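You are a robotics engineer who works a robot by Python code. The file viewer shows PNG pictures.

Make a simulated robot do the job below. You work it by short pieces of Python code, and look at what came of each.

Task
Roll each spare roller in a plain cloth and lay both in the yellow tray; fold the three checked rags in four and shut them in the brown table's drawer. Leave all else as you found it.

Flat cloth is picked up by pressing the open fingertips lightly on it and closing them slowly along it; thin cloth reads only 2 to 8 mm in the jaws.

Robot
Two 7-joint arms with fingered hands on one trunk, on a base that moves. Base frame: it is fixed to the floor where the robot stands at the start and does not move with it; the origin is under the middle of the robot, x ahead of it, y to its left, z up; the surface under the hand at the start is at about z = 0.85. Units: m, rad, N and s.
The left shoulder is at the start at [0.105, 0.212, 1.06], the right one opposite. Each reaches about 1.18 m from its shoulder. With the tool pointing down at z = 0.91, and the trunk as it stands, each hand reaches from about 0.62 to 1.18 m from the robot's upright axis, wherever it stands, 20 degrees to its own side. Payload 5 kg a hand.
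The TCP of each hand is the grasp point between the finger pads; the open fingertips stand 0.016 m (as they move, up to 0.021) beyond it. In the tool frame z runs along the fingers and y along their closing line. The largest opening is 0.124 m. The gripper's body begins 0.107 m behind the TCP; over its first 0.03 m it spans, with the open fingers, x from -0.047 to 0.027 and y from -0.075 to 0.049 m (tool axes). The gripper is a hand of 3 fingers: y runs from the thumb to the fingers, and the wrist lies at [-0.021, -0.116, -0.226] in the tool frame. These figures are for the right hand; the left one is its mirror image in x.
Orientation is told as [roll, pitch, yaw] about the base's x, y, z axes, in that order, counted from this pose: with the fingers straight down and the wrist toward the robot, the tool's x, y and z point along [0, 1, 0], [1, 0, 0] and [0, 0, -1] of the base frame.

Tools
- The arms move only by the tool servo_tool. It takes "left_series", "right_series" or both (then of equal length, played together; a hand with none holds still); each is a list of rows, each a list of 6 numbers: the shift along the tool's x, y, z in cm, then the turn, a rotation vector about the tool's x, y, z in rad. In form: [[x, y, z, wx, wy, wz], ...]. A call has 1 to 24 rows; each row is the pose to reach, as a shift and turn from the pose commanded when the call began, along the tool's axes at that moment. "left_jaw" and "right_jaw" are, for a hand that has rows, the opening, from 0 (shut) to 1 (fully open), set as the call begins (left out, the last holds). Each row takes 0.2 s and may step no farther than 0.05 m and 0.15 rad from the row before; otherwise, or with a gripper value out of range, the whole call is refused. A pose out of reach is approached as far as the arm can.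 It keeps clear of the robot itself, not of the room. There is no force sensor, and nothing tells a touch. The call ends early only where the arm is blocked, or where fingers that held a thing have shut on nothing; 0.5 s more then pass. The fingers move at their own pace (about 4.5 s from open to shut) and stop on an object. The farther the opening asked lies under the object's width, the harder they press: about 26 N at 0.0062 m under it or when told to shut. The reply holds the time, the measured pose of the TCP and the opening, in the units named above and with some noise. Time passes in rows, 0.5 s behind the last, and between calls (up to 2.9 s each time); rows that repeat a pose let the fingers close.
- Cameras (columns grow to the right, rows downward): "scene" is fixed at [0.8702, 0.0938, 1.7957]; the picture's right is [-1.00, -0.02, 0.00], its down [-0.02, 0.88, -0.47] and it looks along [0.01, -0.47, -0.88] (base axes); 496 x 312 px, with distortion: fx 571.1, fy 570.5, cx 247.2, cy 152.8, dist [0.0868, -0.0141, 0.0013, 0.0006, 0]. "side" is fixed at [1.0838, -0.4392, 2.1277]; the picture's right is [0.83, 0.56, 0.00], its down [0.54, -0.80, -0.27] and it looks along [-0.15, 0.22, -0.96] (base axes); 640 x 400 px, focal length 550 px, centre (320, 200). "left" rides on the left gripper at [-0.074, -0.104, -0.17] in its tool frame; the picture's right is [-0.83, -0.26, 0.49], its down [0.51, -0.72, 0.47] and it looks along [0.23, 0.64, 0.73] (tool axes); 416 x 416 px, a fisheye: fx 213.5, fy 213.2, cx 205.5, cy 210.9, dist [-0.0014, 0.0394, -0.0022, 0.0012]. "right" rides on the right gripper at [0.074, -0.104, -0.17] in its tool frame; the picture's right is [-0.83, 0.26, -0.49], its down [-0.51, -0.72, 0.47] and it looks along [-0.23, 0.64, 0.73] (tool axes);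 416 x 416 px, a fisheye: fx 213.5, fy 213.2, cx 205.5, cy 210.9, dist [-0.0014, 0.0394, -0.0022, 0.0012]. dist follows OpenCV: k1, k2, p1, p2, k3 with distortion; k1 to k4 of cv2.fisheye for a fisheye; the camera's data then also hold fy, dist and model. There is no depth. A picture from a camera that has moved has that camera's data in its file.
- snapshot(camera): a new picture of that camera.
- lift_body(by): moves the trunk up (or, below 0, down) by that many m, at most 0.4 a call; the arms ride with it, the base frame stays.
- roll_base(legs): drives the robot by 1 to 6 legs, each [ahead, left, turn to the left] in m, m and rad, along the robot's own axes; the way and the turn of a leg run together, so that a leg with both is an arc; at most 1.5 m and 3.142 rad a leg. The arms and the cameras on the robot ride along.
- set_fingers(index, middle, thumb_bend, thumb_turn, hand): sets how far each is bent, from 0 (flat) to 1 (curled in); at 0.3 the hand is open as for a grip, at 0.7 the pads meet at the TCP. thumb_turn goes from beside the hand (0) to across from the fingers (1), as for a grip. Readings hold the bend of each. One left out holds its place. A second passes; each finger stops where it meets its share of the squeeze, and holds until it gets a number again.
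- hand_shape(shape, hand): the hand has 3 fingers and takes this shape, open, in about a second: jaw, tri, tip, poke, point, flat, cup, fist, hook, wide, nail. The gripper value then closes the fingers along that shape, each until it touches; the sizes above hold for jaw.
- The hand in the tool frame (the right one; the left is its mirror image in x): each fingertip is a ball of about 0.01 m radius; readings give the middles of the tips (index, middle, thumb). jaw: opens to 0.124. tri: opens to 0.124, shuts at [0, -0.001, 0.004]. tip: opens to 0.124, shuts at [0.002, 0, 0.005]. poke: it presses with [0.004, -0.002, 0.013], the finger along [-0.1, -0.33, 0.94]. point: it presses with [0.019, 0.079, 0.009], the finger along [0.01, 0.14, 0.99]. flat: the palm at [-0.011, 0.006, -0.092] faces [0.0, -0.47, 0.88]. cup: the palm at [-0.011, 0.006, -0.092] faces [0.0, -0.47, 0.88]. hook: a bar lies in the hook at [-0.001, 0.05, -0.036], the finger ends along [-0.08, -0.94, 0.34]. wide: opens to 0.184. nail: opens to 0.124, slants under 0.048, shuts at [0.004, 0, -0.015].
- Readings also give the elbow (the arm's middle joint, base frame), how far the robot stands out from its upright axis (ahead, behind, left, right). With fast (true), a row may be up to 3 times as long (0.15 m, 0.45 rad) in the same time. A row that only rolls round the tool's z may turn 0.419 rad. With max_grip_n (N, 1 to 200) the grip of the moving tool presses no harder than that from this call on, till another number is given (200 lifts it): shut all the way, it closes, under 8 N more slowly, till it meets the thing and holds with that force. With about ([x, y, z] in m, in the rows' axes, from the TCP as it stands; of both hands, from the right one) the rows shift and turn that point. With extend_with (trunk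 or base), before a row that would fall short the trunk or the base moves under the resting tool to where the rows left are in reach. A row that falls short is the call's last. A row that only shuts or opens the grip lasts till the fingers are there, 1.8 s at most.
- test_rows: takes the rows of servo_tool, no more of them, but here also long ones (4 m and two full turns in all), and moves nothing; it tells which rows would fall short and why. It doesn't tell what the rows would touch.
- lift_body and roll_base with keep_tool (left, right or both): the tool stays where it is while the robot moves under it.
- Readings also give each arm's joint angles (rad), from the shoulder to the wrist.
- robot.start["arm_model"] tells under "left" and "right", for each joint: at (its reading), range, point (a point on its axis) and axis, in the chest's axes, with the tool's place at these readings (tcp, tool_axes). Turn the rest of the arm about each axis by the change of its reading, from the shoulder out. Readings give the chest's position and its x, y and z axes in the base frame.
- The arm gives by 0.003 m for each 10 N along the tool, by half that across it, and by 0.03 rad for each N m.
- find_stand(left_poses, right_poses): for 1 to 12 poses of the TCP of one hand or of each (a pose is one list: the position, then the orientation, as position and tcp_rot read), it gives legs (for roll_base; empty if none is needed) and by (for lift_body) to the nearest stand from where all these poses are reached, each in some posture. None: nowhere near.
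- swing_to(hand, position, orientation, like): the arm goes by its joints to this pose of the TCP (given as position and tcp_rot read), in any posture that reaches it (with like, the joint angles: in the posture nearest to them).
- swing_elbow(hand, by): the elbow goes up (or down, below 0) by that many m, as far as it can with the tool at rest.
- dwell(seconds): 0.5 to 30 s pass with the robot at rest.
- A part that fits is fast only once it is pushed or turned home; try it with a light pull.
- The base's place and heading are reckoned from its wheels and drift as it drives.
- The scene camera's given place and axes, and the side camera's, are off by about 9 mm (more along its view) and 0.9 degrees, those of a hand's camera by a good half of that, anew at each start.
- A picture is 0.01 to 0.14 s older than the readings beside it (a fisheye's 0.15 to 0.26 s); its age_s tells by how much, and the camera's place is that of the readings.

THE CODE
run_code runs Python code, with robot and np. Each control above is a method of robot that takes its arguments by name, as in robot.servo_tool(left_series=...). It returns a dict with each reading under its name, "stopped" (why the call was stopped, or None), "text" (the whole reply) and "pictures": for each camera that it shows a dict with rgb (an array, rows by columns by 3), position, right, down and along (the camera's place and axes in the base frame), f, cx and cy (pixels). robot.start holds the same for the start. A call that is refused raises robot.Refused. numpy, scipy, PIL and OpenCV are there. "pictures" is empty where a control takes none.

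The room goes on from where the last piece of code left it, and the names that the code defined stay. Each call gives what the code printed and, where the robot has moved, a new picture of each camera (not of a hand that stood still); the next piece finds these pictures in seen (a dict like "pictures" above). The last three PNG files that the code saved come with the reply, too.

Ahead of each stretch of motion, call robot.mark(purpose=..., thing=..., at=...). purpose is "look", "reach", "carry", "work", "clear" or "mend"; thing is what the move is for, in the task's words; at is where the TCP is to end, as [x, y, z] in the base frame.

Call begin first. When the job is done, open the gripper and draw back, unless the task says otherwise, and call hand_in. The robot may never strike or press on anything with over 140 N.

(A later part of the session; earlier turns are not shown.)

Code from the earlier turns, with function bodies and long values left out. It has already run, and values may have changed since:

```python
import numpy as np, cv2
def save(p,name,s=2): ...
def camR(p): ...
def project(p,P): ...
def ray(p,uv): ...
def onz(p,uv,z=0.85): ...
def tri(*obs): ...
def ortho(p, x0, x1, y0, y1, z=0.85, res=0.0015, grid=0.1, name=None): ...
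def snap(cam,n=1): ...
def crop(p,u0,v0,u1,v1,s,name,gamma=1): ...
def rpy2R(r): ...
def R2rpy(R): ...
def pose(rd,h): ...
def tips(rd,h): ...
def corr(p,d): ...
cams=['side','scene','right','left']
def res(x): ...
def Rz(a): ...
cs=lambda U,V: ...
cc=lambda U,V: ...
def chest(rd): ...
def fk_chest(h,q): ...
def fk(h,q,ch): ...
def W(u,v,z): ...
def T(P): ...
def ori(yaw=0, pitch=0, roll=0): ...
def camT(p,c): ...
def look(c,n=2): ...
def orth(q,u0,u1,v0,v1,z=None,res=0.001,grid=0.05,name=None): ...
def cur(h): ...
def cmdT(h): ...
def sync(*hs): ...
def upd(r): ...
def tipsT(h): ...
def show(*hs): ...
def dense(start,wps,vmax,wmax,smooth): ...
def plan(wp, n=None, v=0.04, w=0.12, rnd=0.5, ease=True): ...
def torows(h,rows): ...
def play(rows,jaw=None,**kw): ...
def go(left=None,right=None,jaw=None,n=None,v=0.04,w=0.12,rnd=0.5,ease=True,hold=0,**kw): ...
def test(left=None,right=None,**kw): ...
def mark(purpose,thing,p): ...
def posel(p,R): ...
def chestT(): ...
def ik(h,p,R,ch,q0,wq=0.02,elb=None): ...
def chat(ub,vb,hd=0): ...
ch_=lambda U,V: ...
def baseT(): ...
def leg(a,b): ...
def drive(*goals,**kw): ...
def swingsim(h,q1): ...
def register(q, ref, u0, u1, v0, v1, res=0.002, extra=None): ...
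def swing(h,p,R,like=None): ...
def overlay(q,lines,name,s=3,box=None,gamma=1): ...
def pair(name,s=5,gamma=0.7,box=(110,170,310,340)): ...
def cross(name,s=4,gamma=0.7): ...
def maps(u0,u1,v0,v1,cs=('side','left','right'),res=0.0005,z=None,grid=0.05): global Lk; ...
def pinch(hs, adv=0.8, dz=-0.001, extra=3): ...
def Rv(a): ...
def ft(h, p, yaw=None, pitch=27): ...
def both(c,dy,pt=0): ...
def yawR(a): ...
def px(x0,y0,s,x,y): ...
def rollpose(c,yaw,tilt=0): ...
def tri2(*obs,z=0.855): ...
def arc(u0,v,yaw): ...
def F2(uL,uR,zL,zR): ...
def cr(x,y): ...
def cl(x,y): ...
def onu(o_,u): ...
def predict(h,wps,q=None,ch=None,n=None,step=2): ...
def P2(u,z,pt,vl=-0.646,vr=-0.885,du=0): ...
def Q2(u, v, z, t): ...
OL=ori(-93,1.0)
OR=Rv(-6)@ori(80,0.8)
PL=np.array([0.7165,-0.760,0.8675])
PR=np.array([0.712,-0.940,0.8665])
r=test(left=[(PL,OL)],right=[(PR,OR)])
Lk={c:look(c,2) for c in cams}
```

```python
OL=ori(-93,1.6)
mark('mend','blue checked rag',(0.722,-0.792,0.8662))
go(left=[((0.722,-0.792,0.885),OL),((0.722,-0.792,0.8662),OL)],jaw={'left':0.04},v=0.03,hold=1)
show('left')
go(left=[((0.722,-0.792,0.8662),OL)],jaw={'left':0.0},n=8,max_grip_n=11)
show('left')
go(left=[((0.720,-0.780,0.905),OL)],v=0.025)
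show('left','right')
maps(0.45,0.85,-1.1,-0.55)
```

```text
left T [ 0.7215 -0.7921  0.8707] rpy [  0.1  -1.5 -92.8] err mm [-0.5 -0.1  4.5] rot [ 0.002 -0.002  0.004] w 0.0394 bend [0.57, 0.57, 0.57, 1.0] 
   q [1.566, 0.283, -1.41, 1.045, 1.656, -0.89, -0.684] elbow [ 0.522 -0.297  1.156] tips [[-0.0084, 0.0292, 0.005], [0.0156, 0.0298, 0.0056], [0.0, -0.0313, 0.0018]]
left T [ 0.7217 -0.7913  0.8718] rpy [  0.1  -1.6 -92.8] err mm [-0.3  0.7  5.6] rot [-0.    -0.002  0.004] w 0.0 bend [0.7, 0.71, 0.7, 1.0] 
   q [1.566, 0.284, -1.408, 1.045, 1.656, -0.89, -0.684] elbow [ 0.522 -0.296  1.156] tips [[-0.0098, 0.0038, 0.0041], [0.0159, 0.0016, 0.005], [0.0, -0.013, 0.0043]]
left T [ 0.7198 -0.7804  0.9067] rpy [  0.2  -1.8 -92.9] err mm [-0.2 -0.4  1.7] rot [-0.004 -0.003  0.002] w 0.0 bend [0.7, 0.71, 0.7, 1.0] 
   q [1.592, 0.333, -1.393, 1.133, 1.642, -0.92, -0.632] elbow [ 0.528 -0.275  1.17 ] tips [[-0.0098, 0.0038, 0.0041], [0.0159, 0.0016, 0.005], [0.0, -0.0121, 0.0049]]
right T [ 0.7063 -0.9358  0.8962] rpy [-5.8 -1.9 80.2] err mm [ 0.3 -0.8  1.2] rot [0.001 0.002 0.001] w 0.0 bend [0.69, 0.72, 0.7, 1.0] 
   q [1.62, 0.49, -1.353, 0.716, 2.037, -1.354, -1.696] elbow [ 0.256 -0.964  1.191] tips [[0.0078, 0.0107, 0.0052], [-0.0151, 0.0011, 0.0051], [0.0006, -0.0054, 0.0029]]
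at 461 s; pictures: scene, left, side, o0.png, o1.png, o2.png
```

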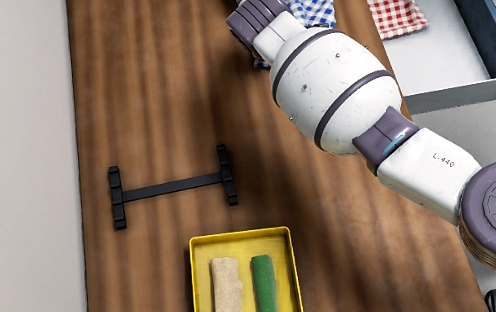

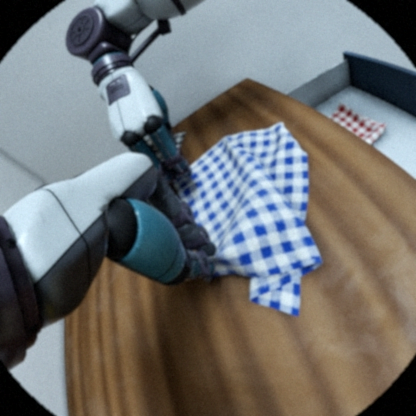

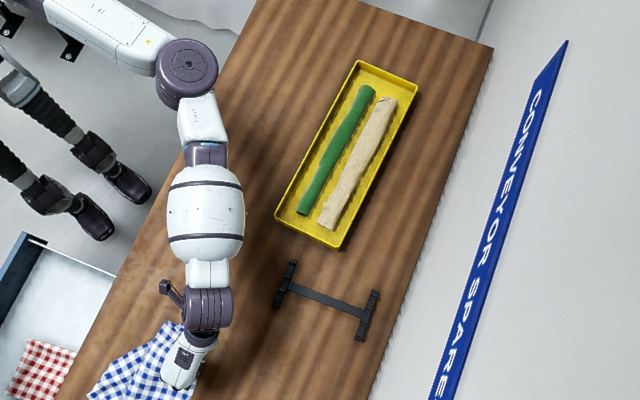

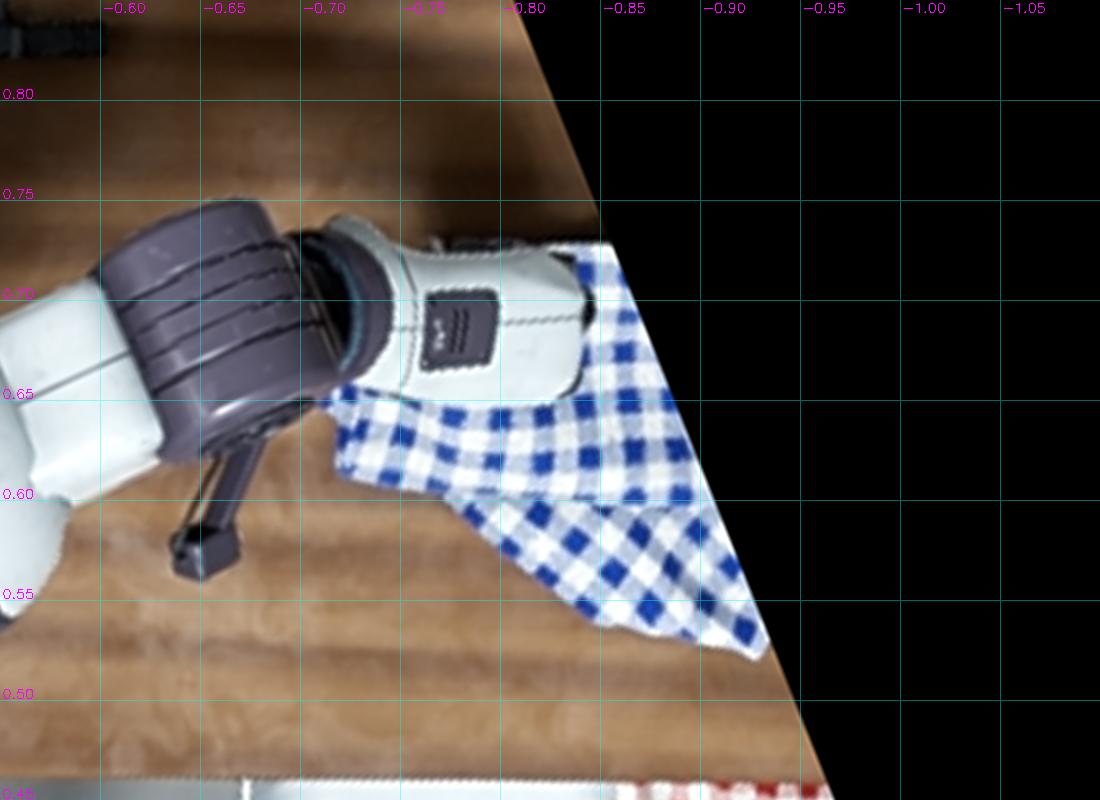

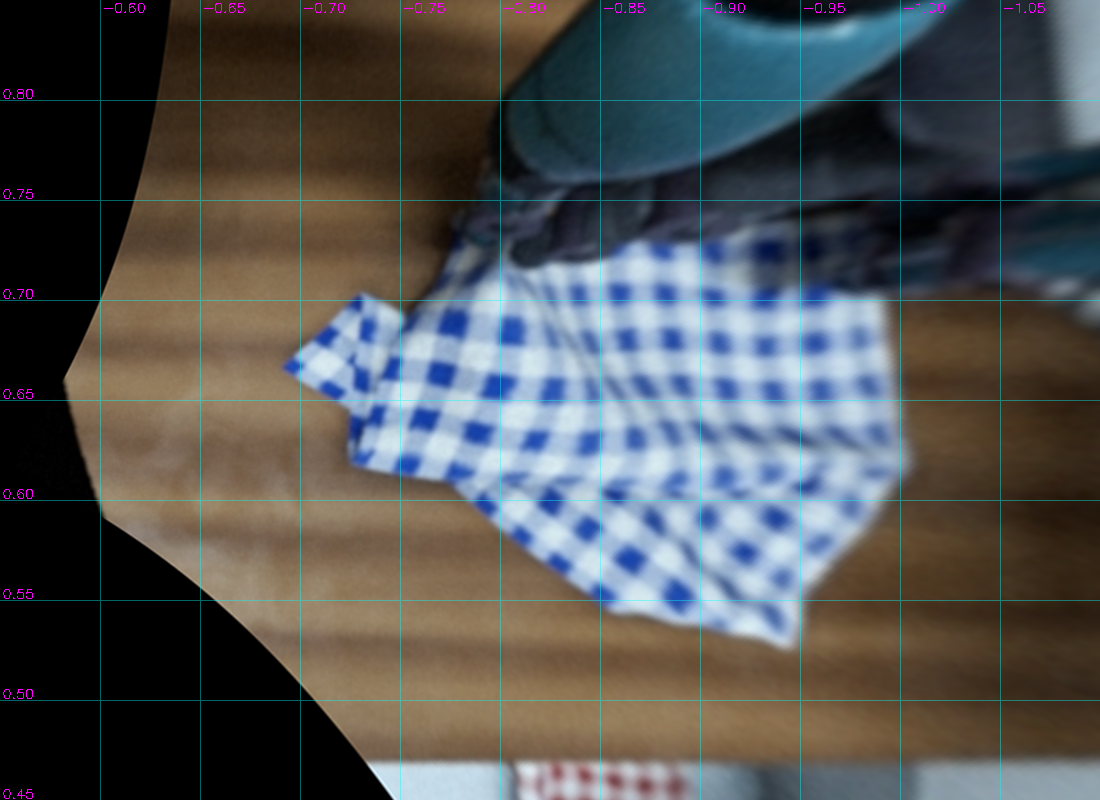

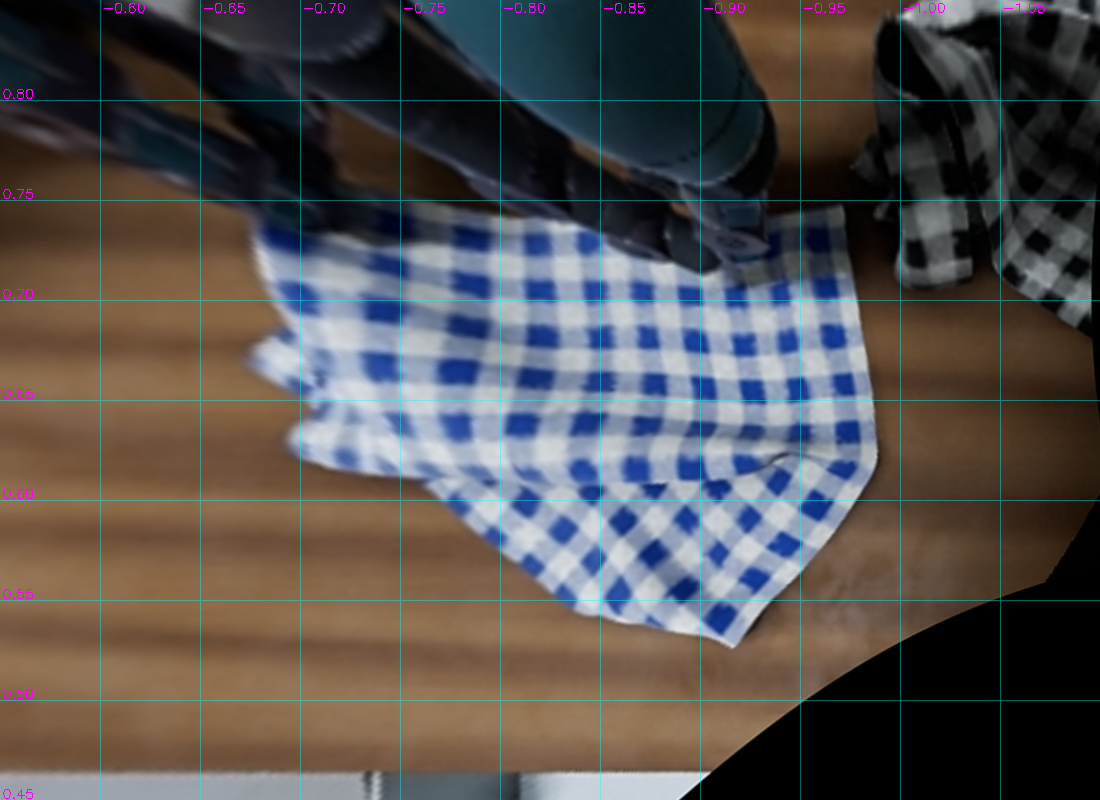

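```python
for yaw,rv,u in ((80,-6,0.716),(72,-4,0.716),(72,-2,0.716),(65,0,0.716),(72,-5,0.722)):
    R_=Rv(rv)@ori(yaw,0.8)
    r=test(right=[((u,-0.938,0.885),R_),((u,-0.938,0.8653),R_)])
    print(yaw,rv,u,'fall short' in r['text'])
    predict('right',[((u,-0.938,0.885),R_),((u,-0.938,0.8653),R_)],step=20)
orth(Lk['right'],0.62,0.80,-1.05,-0.85,res=0.0002,grid=0.02,name='o0.png')
```

```text
3 rows: every row is in reach
right fingertips at the last pose, as now bent (base frame): [[0.886, -0.757, 0.862], [0.911, -0.764, 0.864], [0.894, -0.772, 0.864]]
80 -6 0.716 False
   [ 0.712 -0.937  0.889] elbow [ 0.265 -0.955  1.189] q [ 1.62  0.46 -1.35  0.67  2.04 -1.36 -1.72] err 0.0000
   [ 0.716 -0.938  0.865] elbow [ 0.277 -0.938  1.18 ] q [ 1.6   0.42 -1.35  0.58  2.04 -1.36 -1.78] err 0.0000
4 rows: every row is in reach
right fingertips at the last pose, as now bent (base frame): [[0.888, -0.756, 0.862], [0.911, -0.766, 0.864], [0.894, -0.772, 0.864]]
72 -4 0.716 False
   [ 0.708 -0.936  0.893] elbow [ 0.256 -0.964  1.189] q [ 1.62  0.49 -1.35  0.72  2.04 -1.33 -1.67] err 0.0000
   [ 0.716 -0.938  0.865] elbow [ 0.263 -0.952  1.178] q [ 1.59  0.46 -1.35  0.65  2.04 -1.28 -1.62] err 0.0000
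4 rows: every row is in reach
right fingertips at the last pose, as now bent (base frame): [[0.887, -0.756, 0.862], [0.911, -0.766, 0.863], [0.894, -0.772, 0.864]]
72 -2 0.716 False
   [ 0.708 -0.936  0.893] elbow [ 0.258 -0.962  1.19 ] q [ 1.62  0.48 -1.36  0.71  2.03 -1.34 -1.67] err 0.0000
   [ 0.716 -0.938  0.865] elbow [ 0.274 -0.941  1.18 ] q [ 1.6   0.43 -1.36  0.59  2.04 -1.32 -1.62] err 0.0000
5 rows: every row is in reach
right fingertips at the last pose, as now bent (base frame): [[0.889, -0.755, 0.863], [0.911, -0.768, 0.863], [0.893, -0.771, 0.864]]
65 0 0.716 False
   [ 0.707 -0.935  0.894] elbow [ 0.256 -0.965  1.19 ] q [ 1.62  0.49 -1.36  0.72  2.03 -1.33 -1.66] err 0.0000
   [ 0.716 -0.938  0.865] elbow [ 0.264 -0.953  1.18 ] q [ 1.6   0.46 -1.38  0.66  2.03 -1.25 -1.47] err 0.0000
4 rows: every row is in reach
right fingertips at the last pose, as now bent (base frame): [[0.893, -0.754, 0.862], [0.917, -0.765, 0.864], [0.9, -0.77, 0.864]]
72 -5 0.722 False
   [ 0.71  -0.936  0.893] elbow [ 0.257 -0.963  1.189] q [ 1.62  0.49 -1.35  0.71  2.04 -1.33 -1.67] err 0.0000
   [ 0.722 -0.938  0.865] elbow [ 0.266 -0.949  1.177] q [ 1.59  0.45 -1.35  0.64  2.04 -1.27 -1.63] err 0.0000
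at 462 s; pictures: scene, side, o0.png
```

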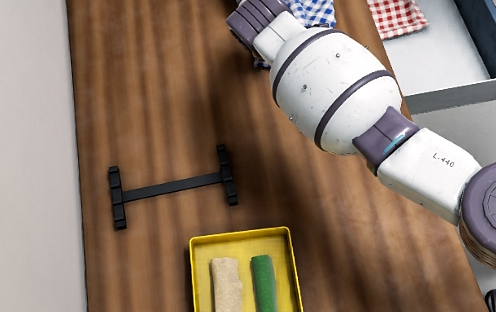

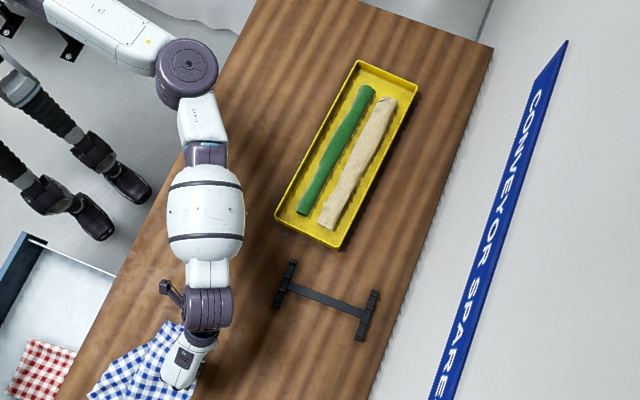

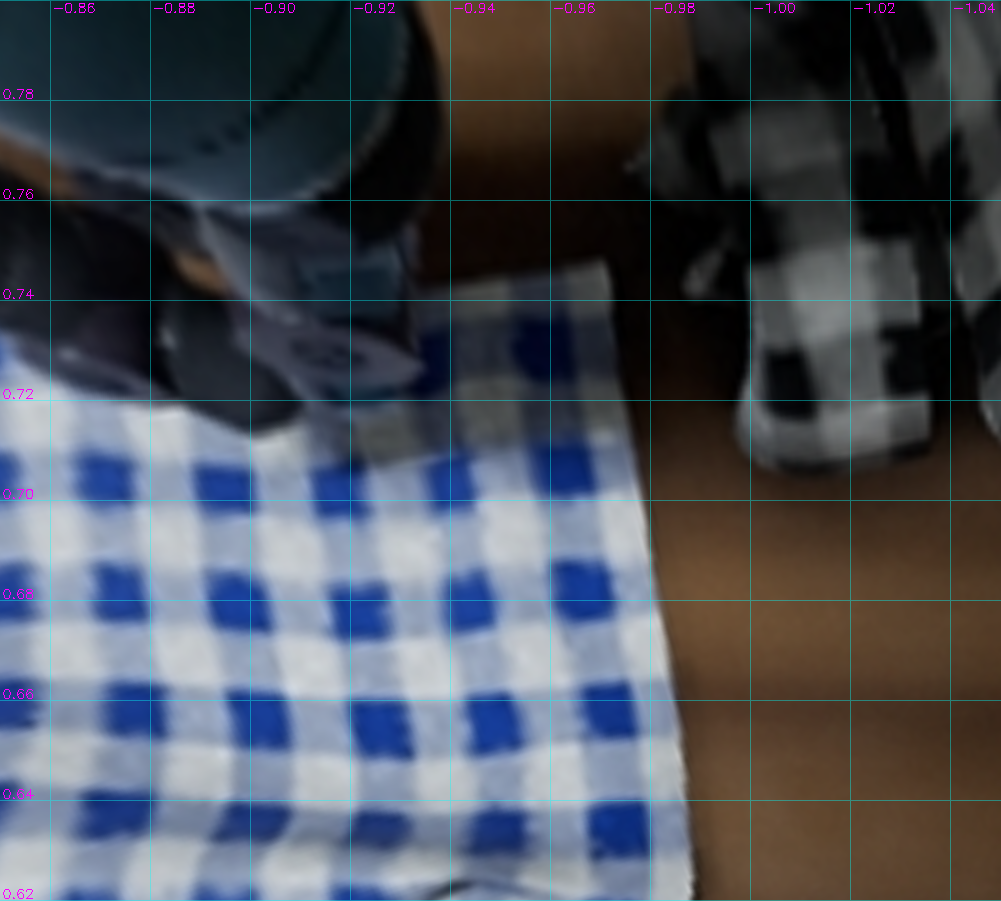

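```python
OR=Rv(-5)@ori(72,0.0)
mark('mend','blue checked rag',(0.717,-0.935,0.8653))
go(left=[((0.720,-0.792,0.892),OL)],right=[((0.717,-0.935,0.889),OR)],jaw={'left':0.0,'right':0.04},n=6)
go(right=[((0.717,-0.935,0.8653),OR)],v=0.02,hold=1)
show('right')
go(left=[((0.720,-0.804,0.884),OL)],right=[((0.717,-0.935,0.8653),OR)],jaw={'left':0.0,'right':0.0},n=8,max_grip_n=11)
show('right')
go(left=[((0.712,-0.800,0.925),OL)],right=[((0.708,-0.930,0.924),OR)],v=0.025)
show('left','right')
maps(0.45,0.85,-1.1,-0.55)
```

```text
right T [ 0.7169 -0.9352  0.8701] rpy [-4.7 -1.4 71.8] err mm [-0.1 -0.2  4.8] rot [-0.002  0.002 -0.004] w 0.0389 bend [0.57, 0.57, 0.58, 1.0] 
   q [1.597, 0.475, -1.374, 0.693, 2.037, -1.25, -1.597] elbow [ 0.259 -0.958  1.182] tips [[0.0089, 0.0289, 0.005], [-0.017, 0.0287, 0.005], [-0.001, -0.03, 0.0026]]
right T [ 0.7173 -0.9356  0.8713] rpy [-4.9 -1.8 71.8] err mm [ 0.3 -0.6  6. ] rot [ 0.003 -0.004 -0.005] w 0.0 bend [0.7, 0.71, 0.7, 1.0] 
   q [1.597, 0.476, -1.37, 0.695, 2.04, -1.251, -1.6] elbow [ 0.258 -0.957  1.181] tips [[0.0082, 0.0041, 0.0046], [-0.0161, 0.0032, 0.0055], [-0.0016, -0.0123, 0.005]]
left T [ 0.7108 -0.8002  0.9259] rpy [  0.1  -1.8 -92.9] err mm [-1.2 -0.2  0.9] rot [-0.004 -0.002  0.002] w 0.0 bend [0.7, 0.71, 0.7, 1.0] 
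   q [1.618, 0.305, -1.398, 1.134, 1.634, -0.929, -0.59] elbow [ 0.531 -0.288  1.18 ] tips [[-0.0098, 0.0038, 0.0041], [0.0159, 0.0016, 0.005], [0.0, -0.0121, 0.0049]]
right T [ 0.7086 -0.9302  0.9249] rpy [-4.7 -1.8 71.9] err mm [ 0.6 -0.2  0.9] rot [ 0.004 -0.    -0.003] w 0.0 bend [0.7, 0.71, 0.7, 1.0] 
   q [1.649, 0.553, -1.384, 0.853, 2.039, -1.257, -1.491] elbow [ 0.238 -0.986  1.206] tips [[0.0082, 0.0041, 0.0046], [-0.0149, 0.0022, 0.0053], [-0.0016, -0.0123, 0.005]]
at 471 s; pictures: scene, right, left, side, o0.png, o1.png, o2.png
```

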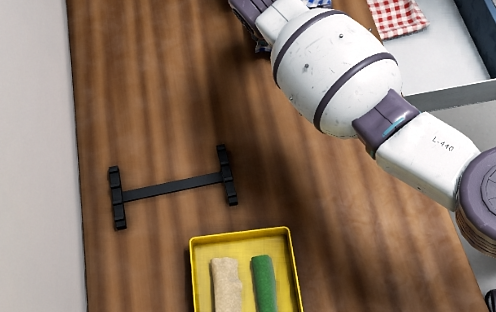

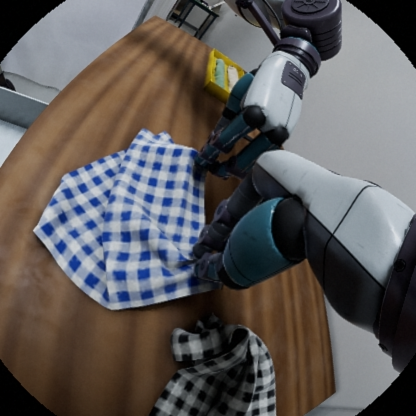

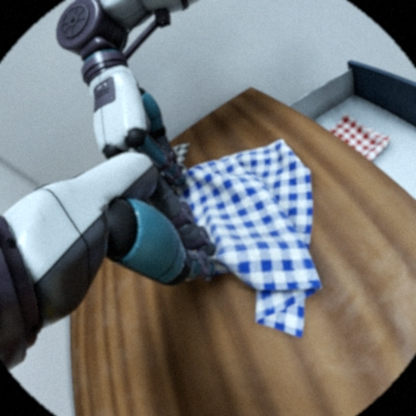

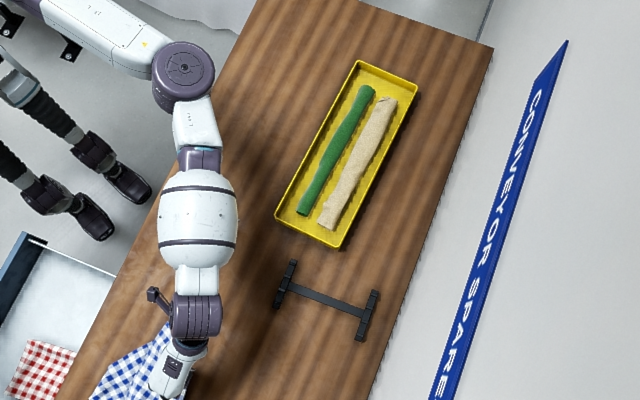

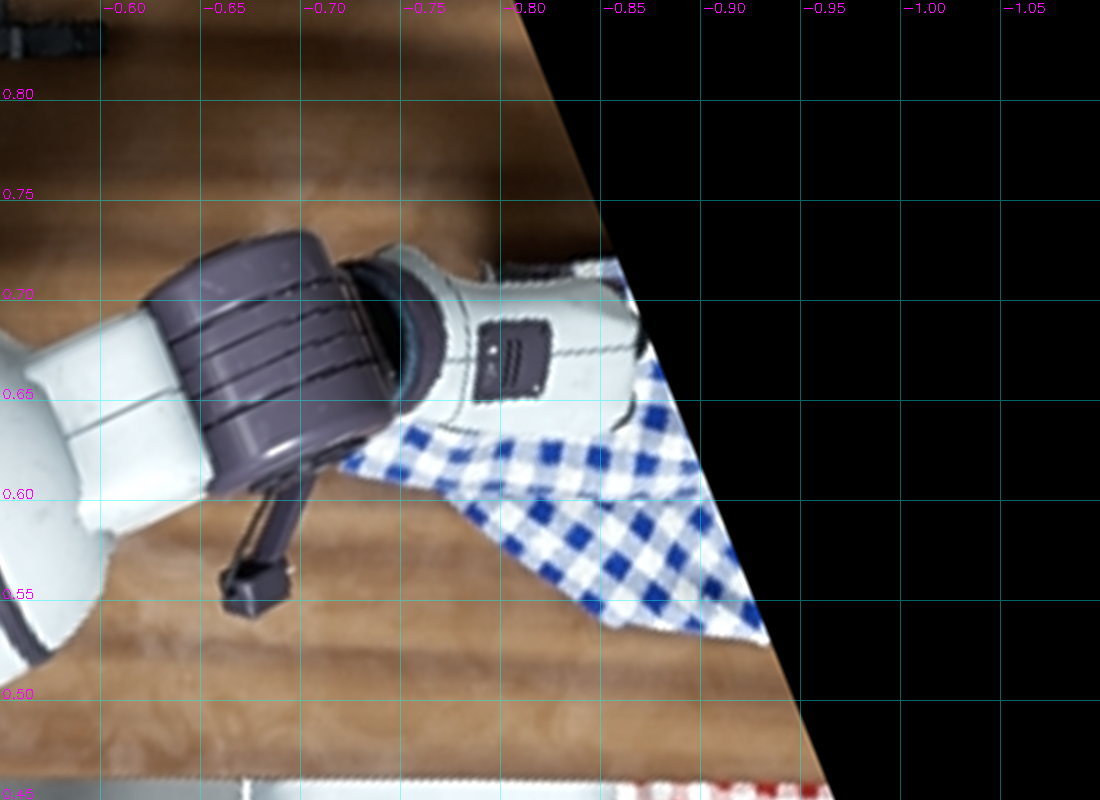

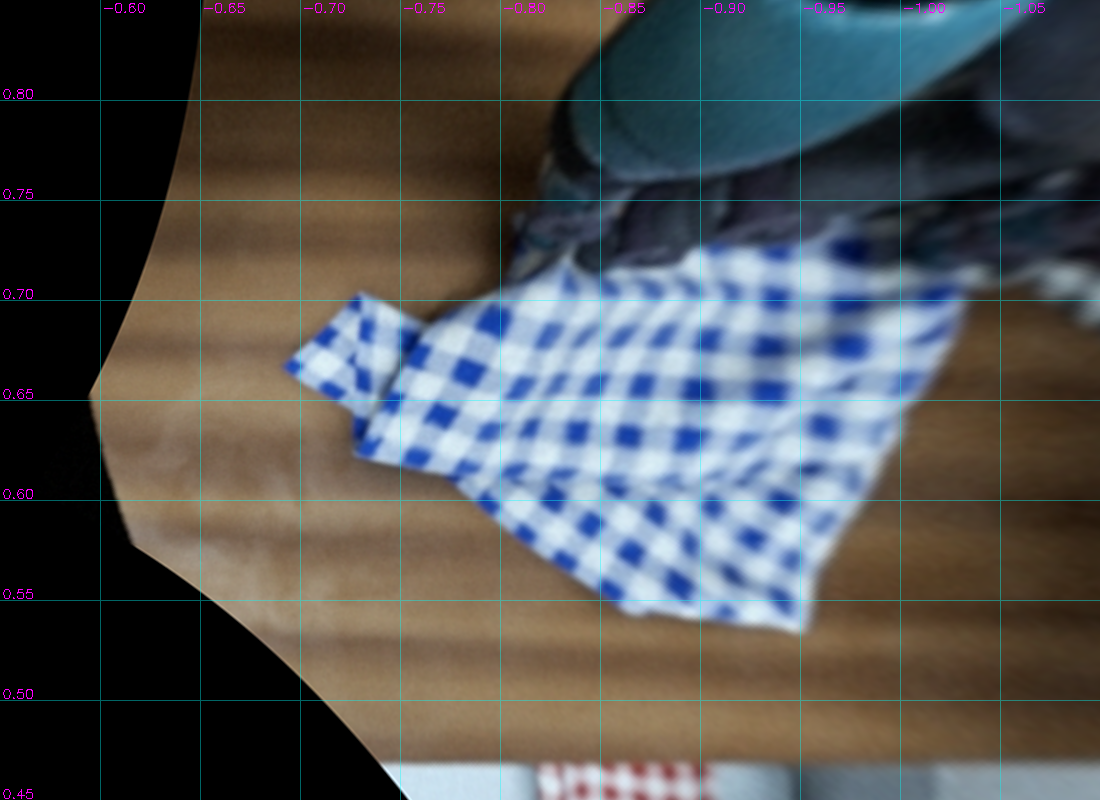

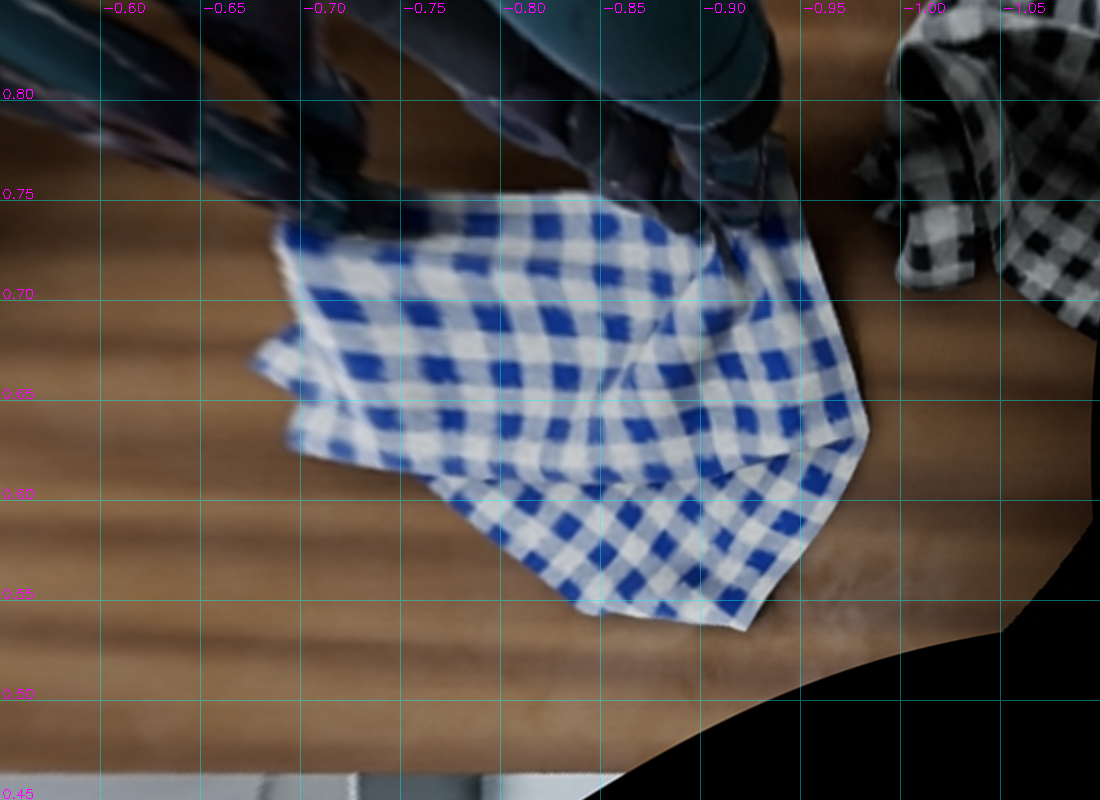

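```python
def H2(u,v,z,s=0.130,du=-0.004):
    return ((u,v+s/2,z+0.001),OL),((u+du,v-s/2,z),OR)
pl=[H2(*p) for p in ((0.685,-0.858,1.00),(0.675,-0.82,1.09),(0.69,-0.74,1.15))]
Lw=[p[0] for p in pl]; Rw=[p[1] for p in pl]
r=test(left=Lw,right=Rw)
ql=predict('left',Lw,step=3); qr=predict('right',Rw,step=3)
```

```text
9 rows: every row is in reach
left fingertips at the last pose, as now bent (base frame): [[0.807, -0.521, 1.147], [0.83, -0.515, 1.147], [0.813, -0.504, 1.147]]
right fingertips at the last pose, as now bent (base frame): [[0.831, -0.639, 1.146], [0.854, -0.643, 1.148], [0.838, -0.657, 1.146]]
   [ 0.707 -0.799  0.939] elbow [ 0.533 -0.284  1.186] q [ 1.63  0.32 -1.4   1.16  1.63 -0.94 -0.57] err 0.0000
   [ 0.681 -0.776  1.041] elbow [ 0.545 -0.244  1.236] q [ 1.73  0.41 -1.38  1.36  1.64 -1.02 -0.41] err 0.0000
   [ 0.684 -0.708  1.126] elbow [ 0.547 -0.183  1.274] q [ 1.81  0.54 -1.33  1.48  1.71 -1.12 -0.39] err 0.0000
   [ 0.69  -0.675  1.151] elbow [ 0.544 -0.157  1.284] q [ 1.83  0.59 -1.31  1.5   1.74 -1.16 -0.41] err 0.0000
   [ 0.703 -0.929  0.938] elbow [ 0.231 -0.995  1.212] q [ 1.66  0.58 -1.39  0.9   2.03 -1.26 -1.46] err 0.0000
   [ 0.677 -0.906  1.04 ] elbow [ 0.198 -1.028  1.256] q [ 1.76  0.68 -1.38  1.14  2.03 -1.28 -1.27] err 0.0000
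   [ 0.68  -0.838  1.125] elbow [ 0.21  -1.023  1.294] q [ 1.86  0.66 -1.38  1.26  2.02 -1.29 -1.09] err 0.0000
   [ 0.686 -0.805  1.15 ] elbow [ 0.223 -1.014  1.306] q [ 1.89  0.63 -1.38  1.28  2.01 -1.29 -1.02] err 0.0000
at 471 s; pictures: scene, side
```

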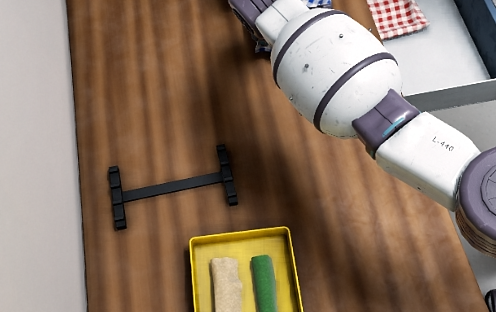

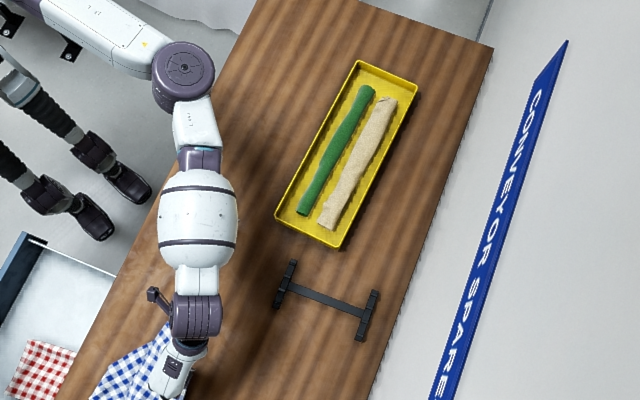

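```python
pl=[H2(*p) for p in ((0.685,-0.858,1.00),(0.685,-0.82,1.09),(0.715,-0.735,1.15))]
Lw=[p[0] for p in pl]; Rw=[p[1] for p in pl]
mark('mend','blue checked rag',Rw[-1][0])
go(left=Lw,right=Rw,v=0.022,hold=2)
show('left','right')
Lk={c:look(c,2) for c in cams}
from PIL import Image
ims=[Image.fromarray(Lk[c]['rgb'].astype(np.uint8)).resize((832,832),Image.LANCZOS) for c in ('left','right')]
o=Image.new('RGB',(1664,832)); o.paste(ims[0],(0,0)); o.paste(ims[1],(832,0)); o.save('hh.png')
```

```text
left T [ 0.7132 -0.6699  1.1515] rpy [  0.1  -1.8 -92.9] err mm [-1.8  0.1  0.5] rot [-0.004 -0.002  0.002] w 0.0 bend [0.7, 0.71, 0.7, 1.0] 
   q [1.831, 0.585, -1.302, 1.44, 1.761, -1.166, -0.469] elbow [ 0.544 -0.16   1.285] tips [[-0.0098, 0.0038, 0.0041], [0.0159, 0.0016, 0.005], [0.0, -0.0121, 0.0049]]
right T [ 0.7112 -0.8002  1.151 ] rpy [-4.7 -1.6 72. ] err mm [ 0.2 -0.2  1. ] rot [ 0.001  0.001 -0.001] w 0.0 bend [0.7, 0.71, 0.7, 1.0] 
   q [1.894, 0.569, -1.382, 1.189, 2.018, -1.299, -1.052] elbow [ 0.245 -0.996  1.309] tips [[0.0082, 0.0041, 0.0046], [-0.0149, 0.0022, 0.0053], [-0.0011, -0.0118, 0.0048]]
at 476 s; pictures: scene, right, left, side, hh.png
```

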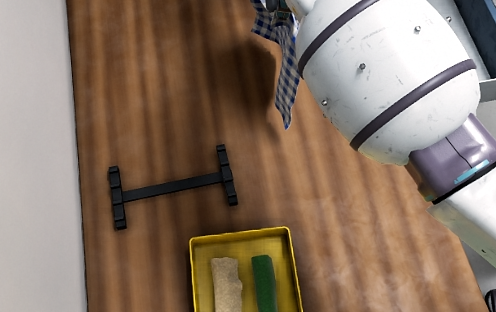

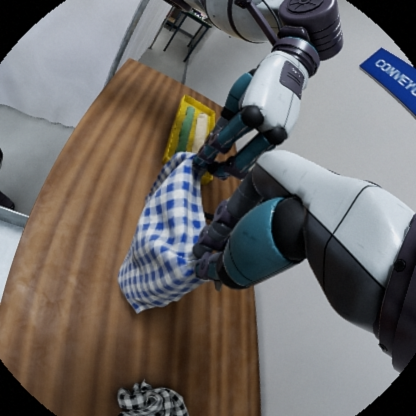

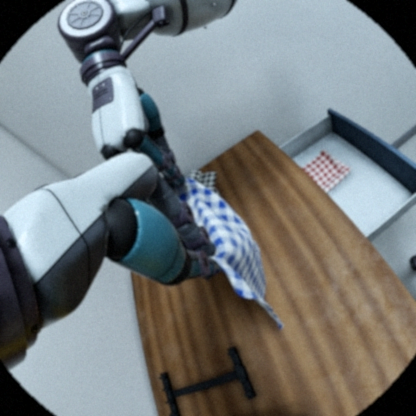

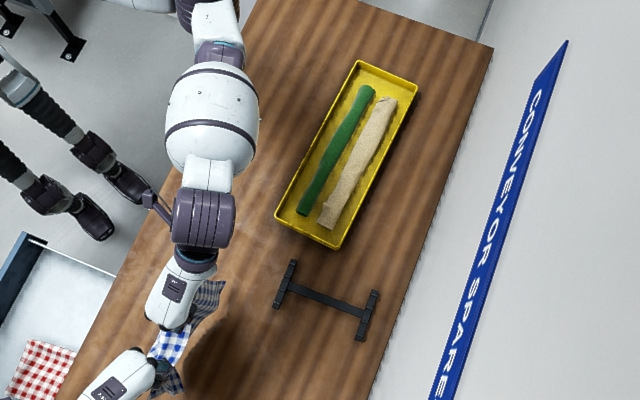

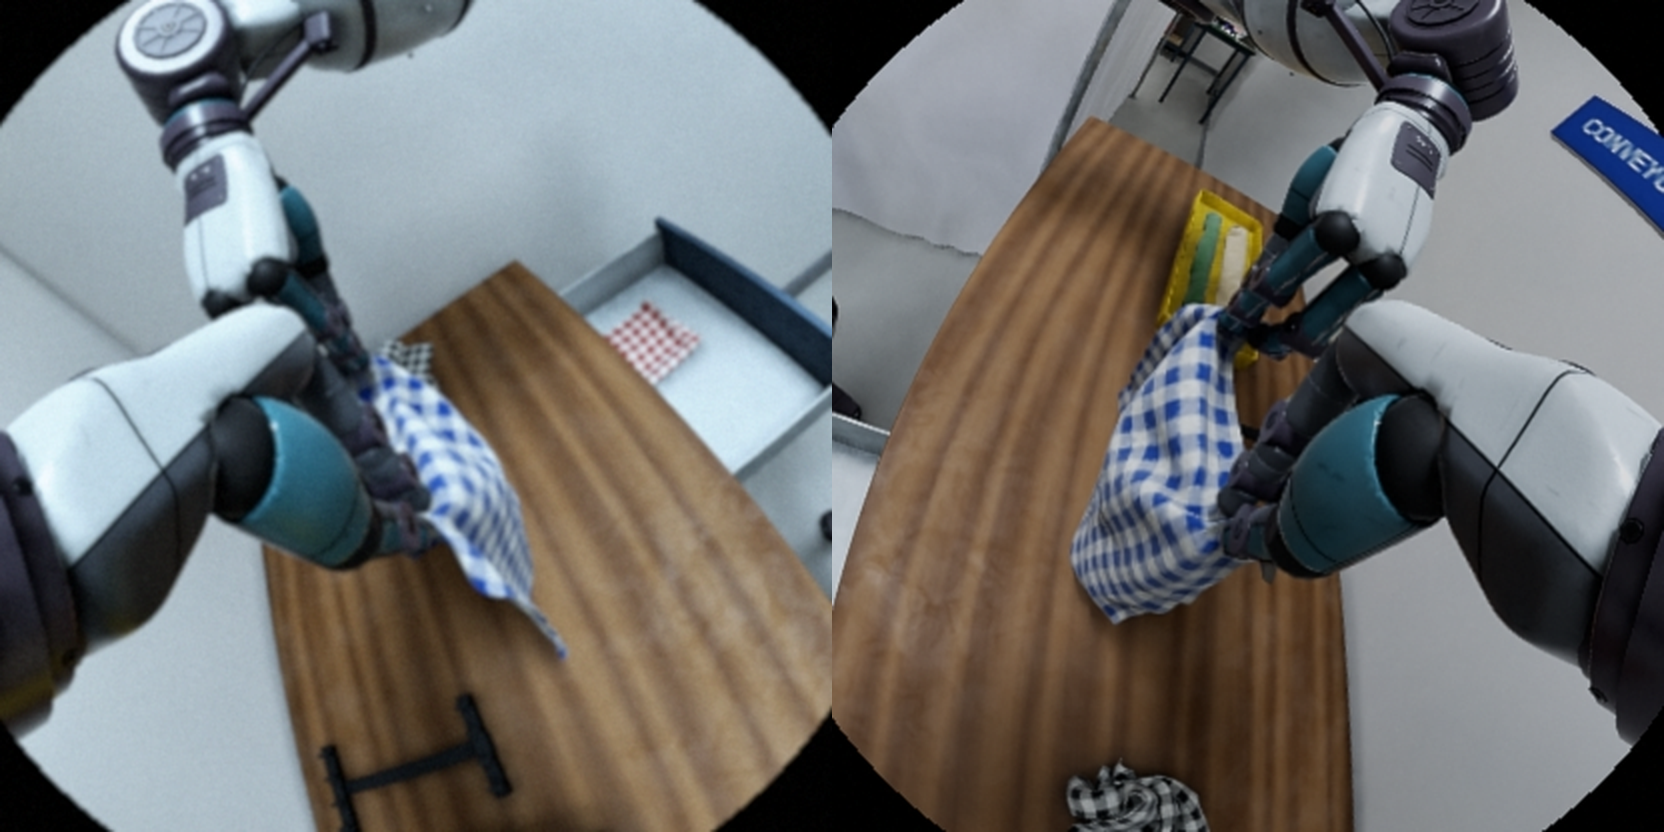

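```python
a=Image.fromarray(Lk['side']['rgb'].astype(np.uint8)).crop((120,250,270,400)).resize((900,900),Image.LANCZOS)
b=Image.fromarray(Lk['scene']['rgb'].astype(np.uint8)).crop((200,0,350,150)).resize((900,900),Image.LANCZOS)
o=Image.new('RGB',(1800,900)); o.paste(a,(0,0)); o.paste(b,(900,0)); o.save('hh.png')
```

```text
at 476 s; pictures: hh.png
```

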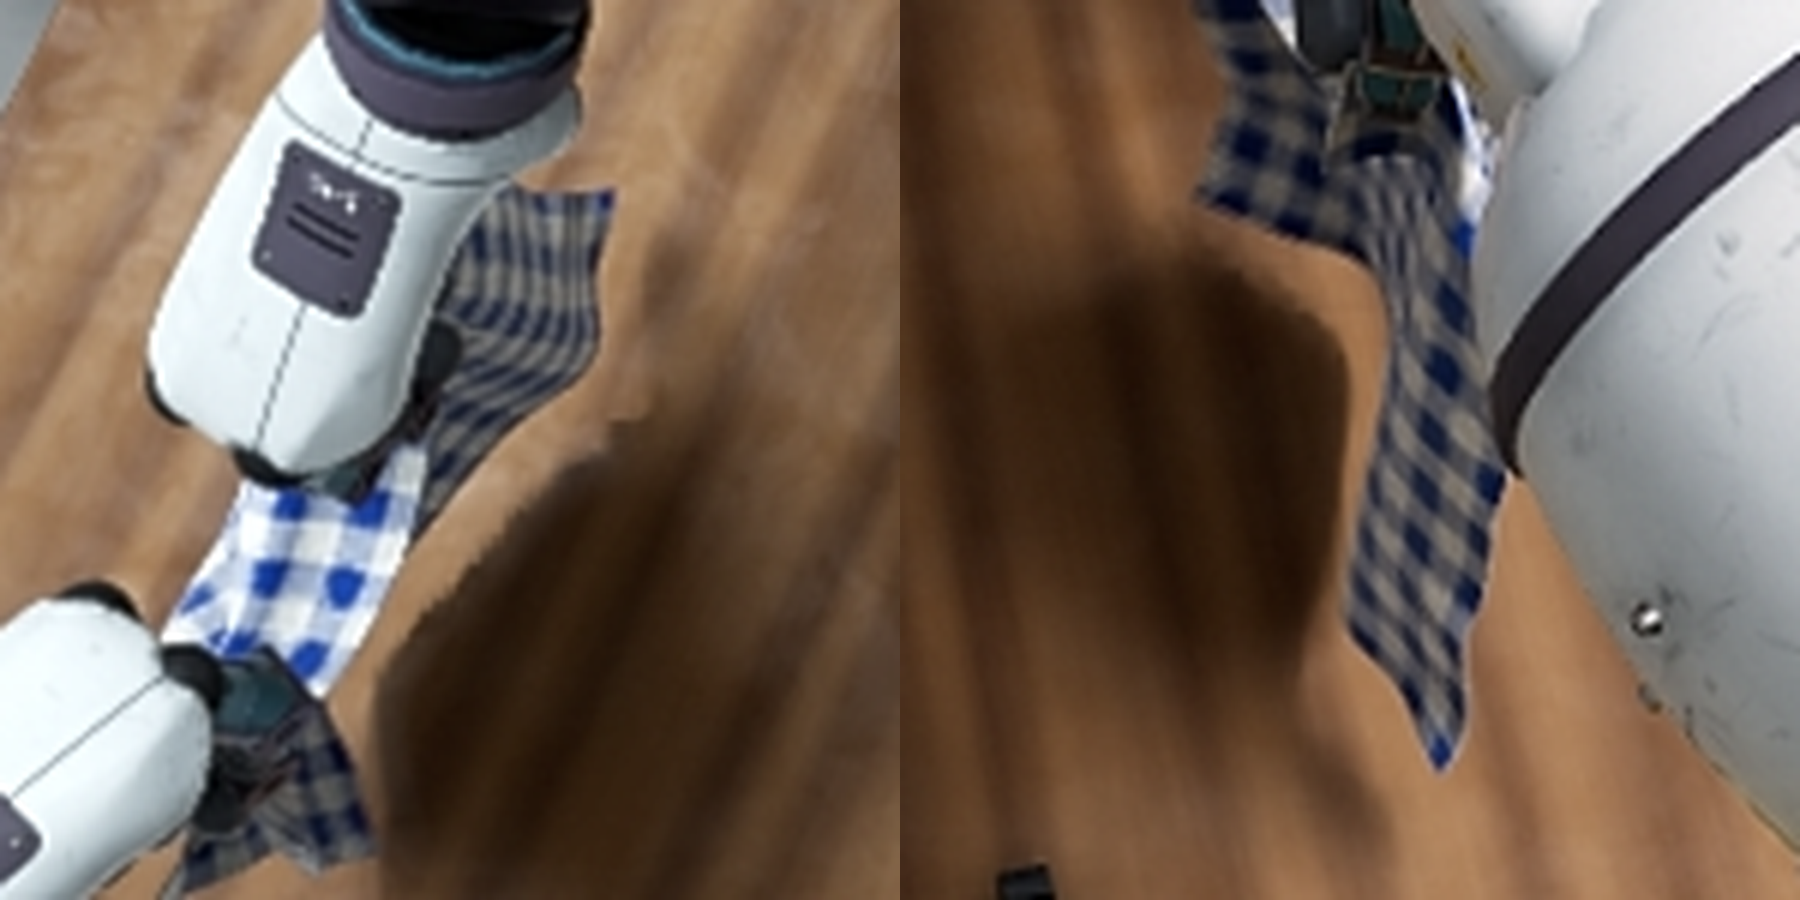

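```python
print(tri((Lk['side'],px(120,250,6,614,190)),(Lk['scene'],px(200,0,6,540,772)),(Lk['left'],px(0,0,2,565,660))))
print(tri((Lk['side'],px(120,250,6,378,858)),(Lk['scene'],px(200,0,6,297,197)),(Lk['right'],px(0,0,2,1115-832,625))))
print(tri((Lk['side'],px(120,250,6,378,858)),(Lk['scene'],px(200,0,6,297,197))))
print(tri((Lk['side'],px(120,250,6,600,350)),(Lk['scene'],px(200,0,6,445,630))))
```

```text
(array([ 0.7074, -0.5911,  0.9073]), [0.0036, 0.0049, 0.0053])
(array([ 0.7277, -0.8371,  0.8903]), [0.0056, 0.004, 0.004])
(array([ 0.7242, -0.8408,  0.8809]), [0.0035, 0.0035])
(array([ 0.721 , -0.6491,  0.8965]), [0.0019, 0.0019])
at 476 s; pictures: none, as the robot has not moved
```

```python
pl=[H2(*p) for p in ((0.712,-0.735,1.120),(0.675,-0.735,1.090),(0.555,-0.735,0.982))]
Lw=[p[0] for p in pl]; Rw=[p[1] for p in pl]
r=test(left=Lw,right=Rw)
ql=predict('left',Lw,step=30); qr=predict('right',Rw,step=30)
if 'fall short' not in r['text']:
    mark('work','blue checked rag',Rw[-1][0])
    go(left=Lw,right=Rw,v=0.016,hold=1)
    show('left','right')
    maps(0.45,0.85,-1.0,-0.5)
```

```text
8 rows: every row is in reach
left fingertips at the last pose, as now bent (base frame): [[0.674, -0.544, 0.979], [0.697, -0.537, 0.979], [0.68, -0.527, 0.978]]
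right fingertips at the last pose, as now bent (base frame): [[0.698, -0.662, 0.978], [0.721, -0.666, 0.98], [0.705, -0.679, 0.978]]
   [ 0.714 -0.67   1.136] elbow [ 0.544 -0.161  1.278] q [ 1.81  0.58 -1.31  1.44  1.75 -1.15 -0.48] err 0.0000
   [ 0.555 -0.67   0.983] elbow [ 0.522 -0.11   1.206] q [ 1.63  0.68 -1.44  1.86  1.44 -0.92 -0.14] err 0.0000
   [ 0.71  -0.8    1.135] elbow [ 0.243 -0.998  1.301] q [ 1.88  0.58 -1.39  1.2   2.01 -1.28 -1.06] err 0.0000
   [ 0.551 -0.8    0.982] elbow [ 0.104 -1.076  1.236] q [ 1.67  0.9  -1.46  1.7   1.9  -1.02 -0.99] err 0.0000
left T [ 0.5541 -0.6697  0.984 ] rpy [  0.1  -1.9 -93. ] err mm [-0.9  0.3  1. ] rot [-0.005 -0.002 -0.   ] w 0.0 bend [0.7, 0.71, 0.7, 1.0] 
   q [1.641, 0.689, -1.45, 1.869, 1.436, -0.904, -0.136] elbow [ 0.522 -0.109  1.21 ] tips [[-0.0098, 0.0038, 0.0041], [0.0152, 0.0013, 0.0048], [0.0, -0.0121, 0.0049]]
right T [ 0.5503 -0.7999  0.9829] rpy [-4.6 -1.7 71.9] err mm [-0.7  0.1  0.9] rot [ 0.004  0.001 -0.002] w 0.0 bend [0.7, 0.71, 0.7, 1.0] 
   q [1.667, 0.901, -1.45, 1.703, 1.904, -1.025, -0.986] elbow [ 0.103 -1.076  1.236] tips [[0.0082, 0.0041, 0.0046], [-0.0149, 0.0022, 0.0053], [-0.0011, -0.0118, 0.0048]]
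at 483 s; pictures: scene, right, left, side, o0.png, o1.png, o2.png
```

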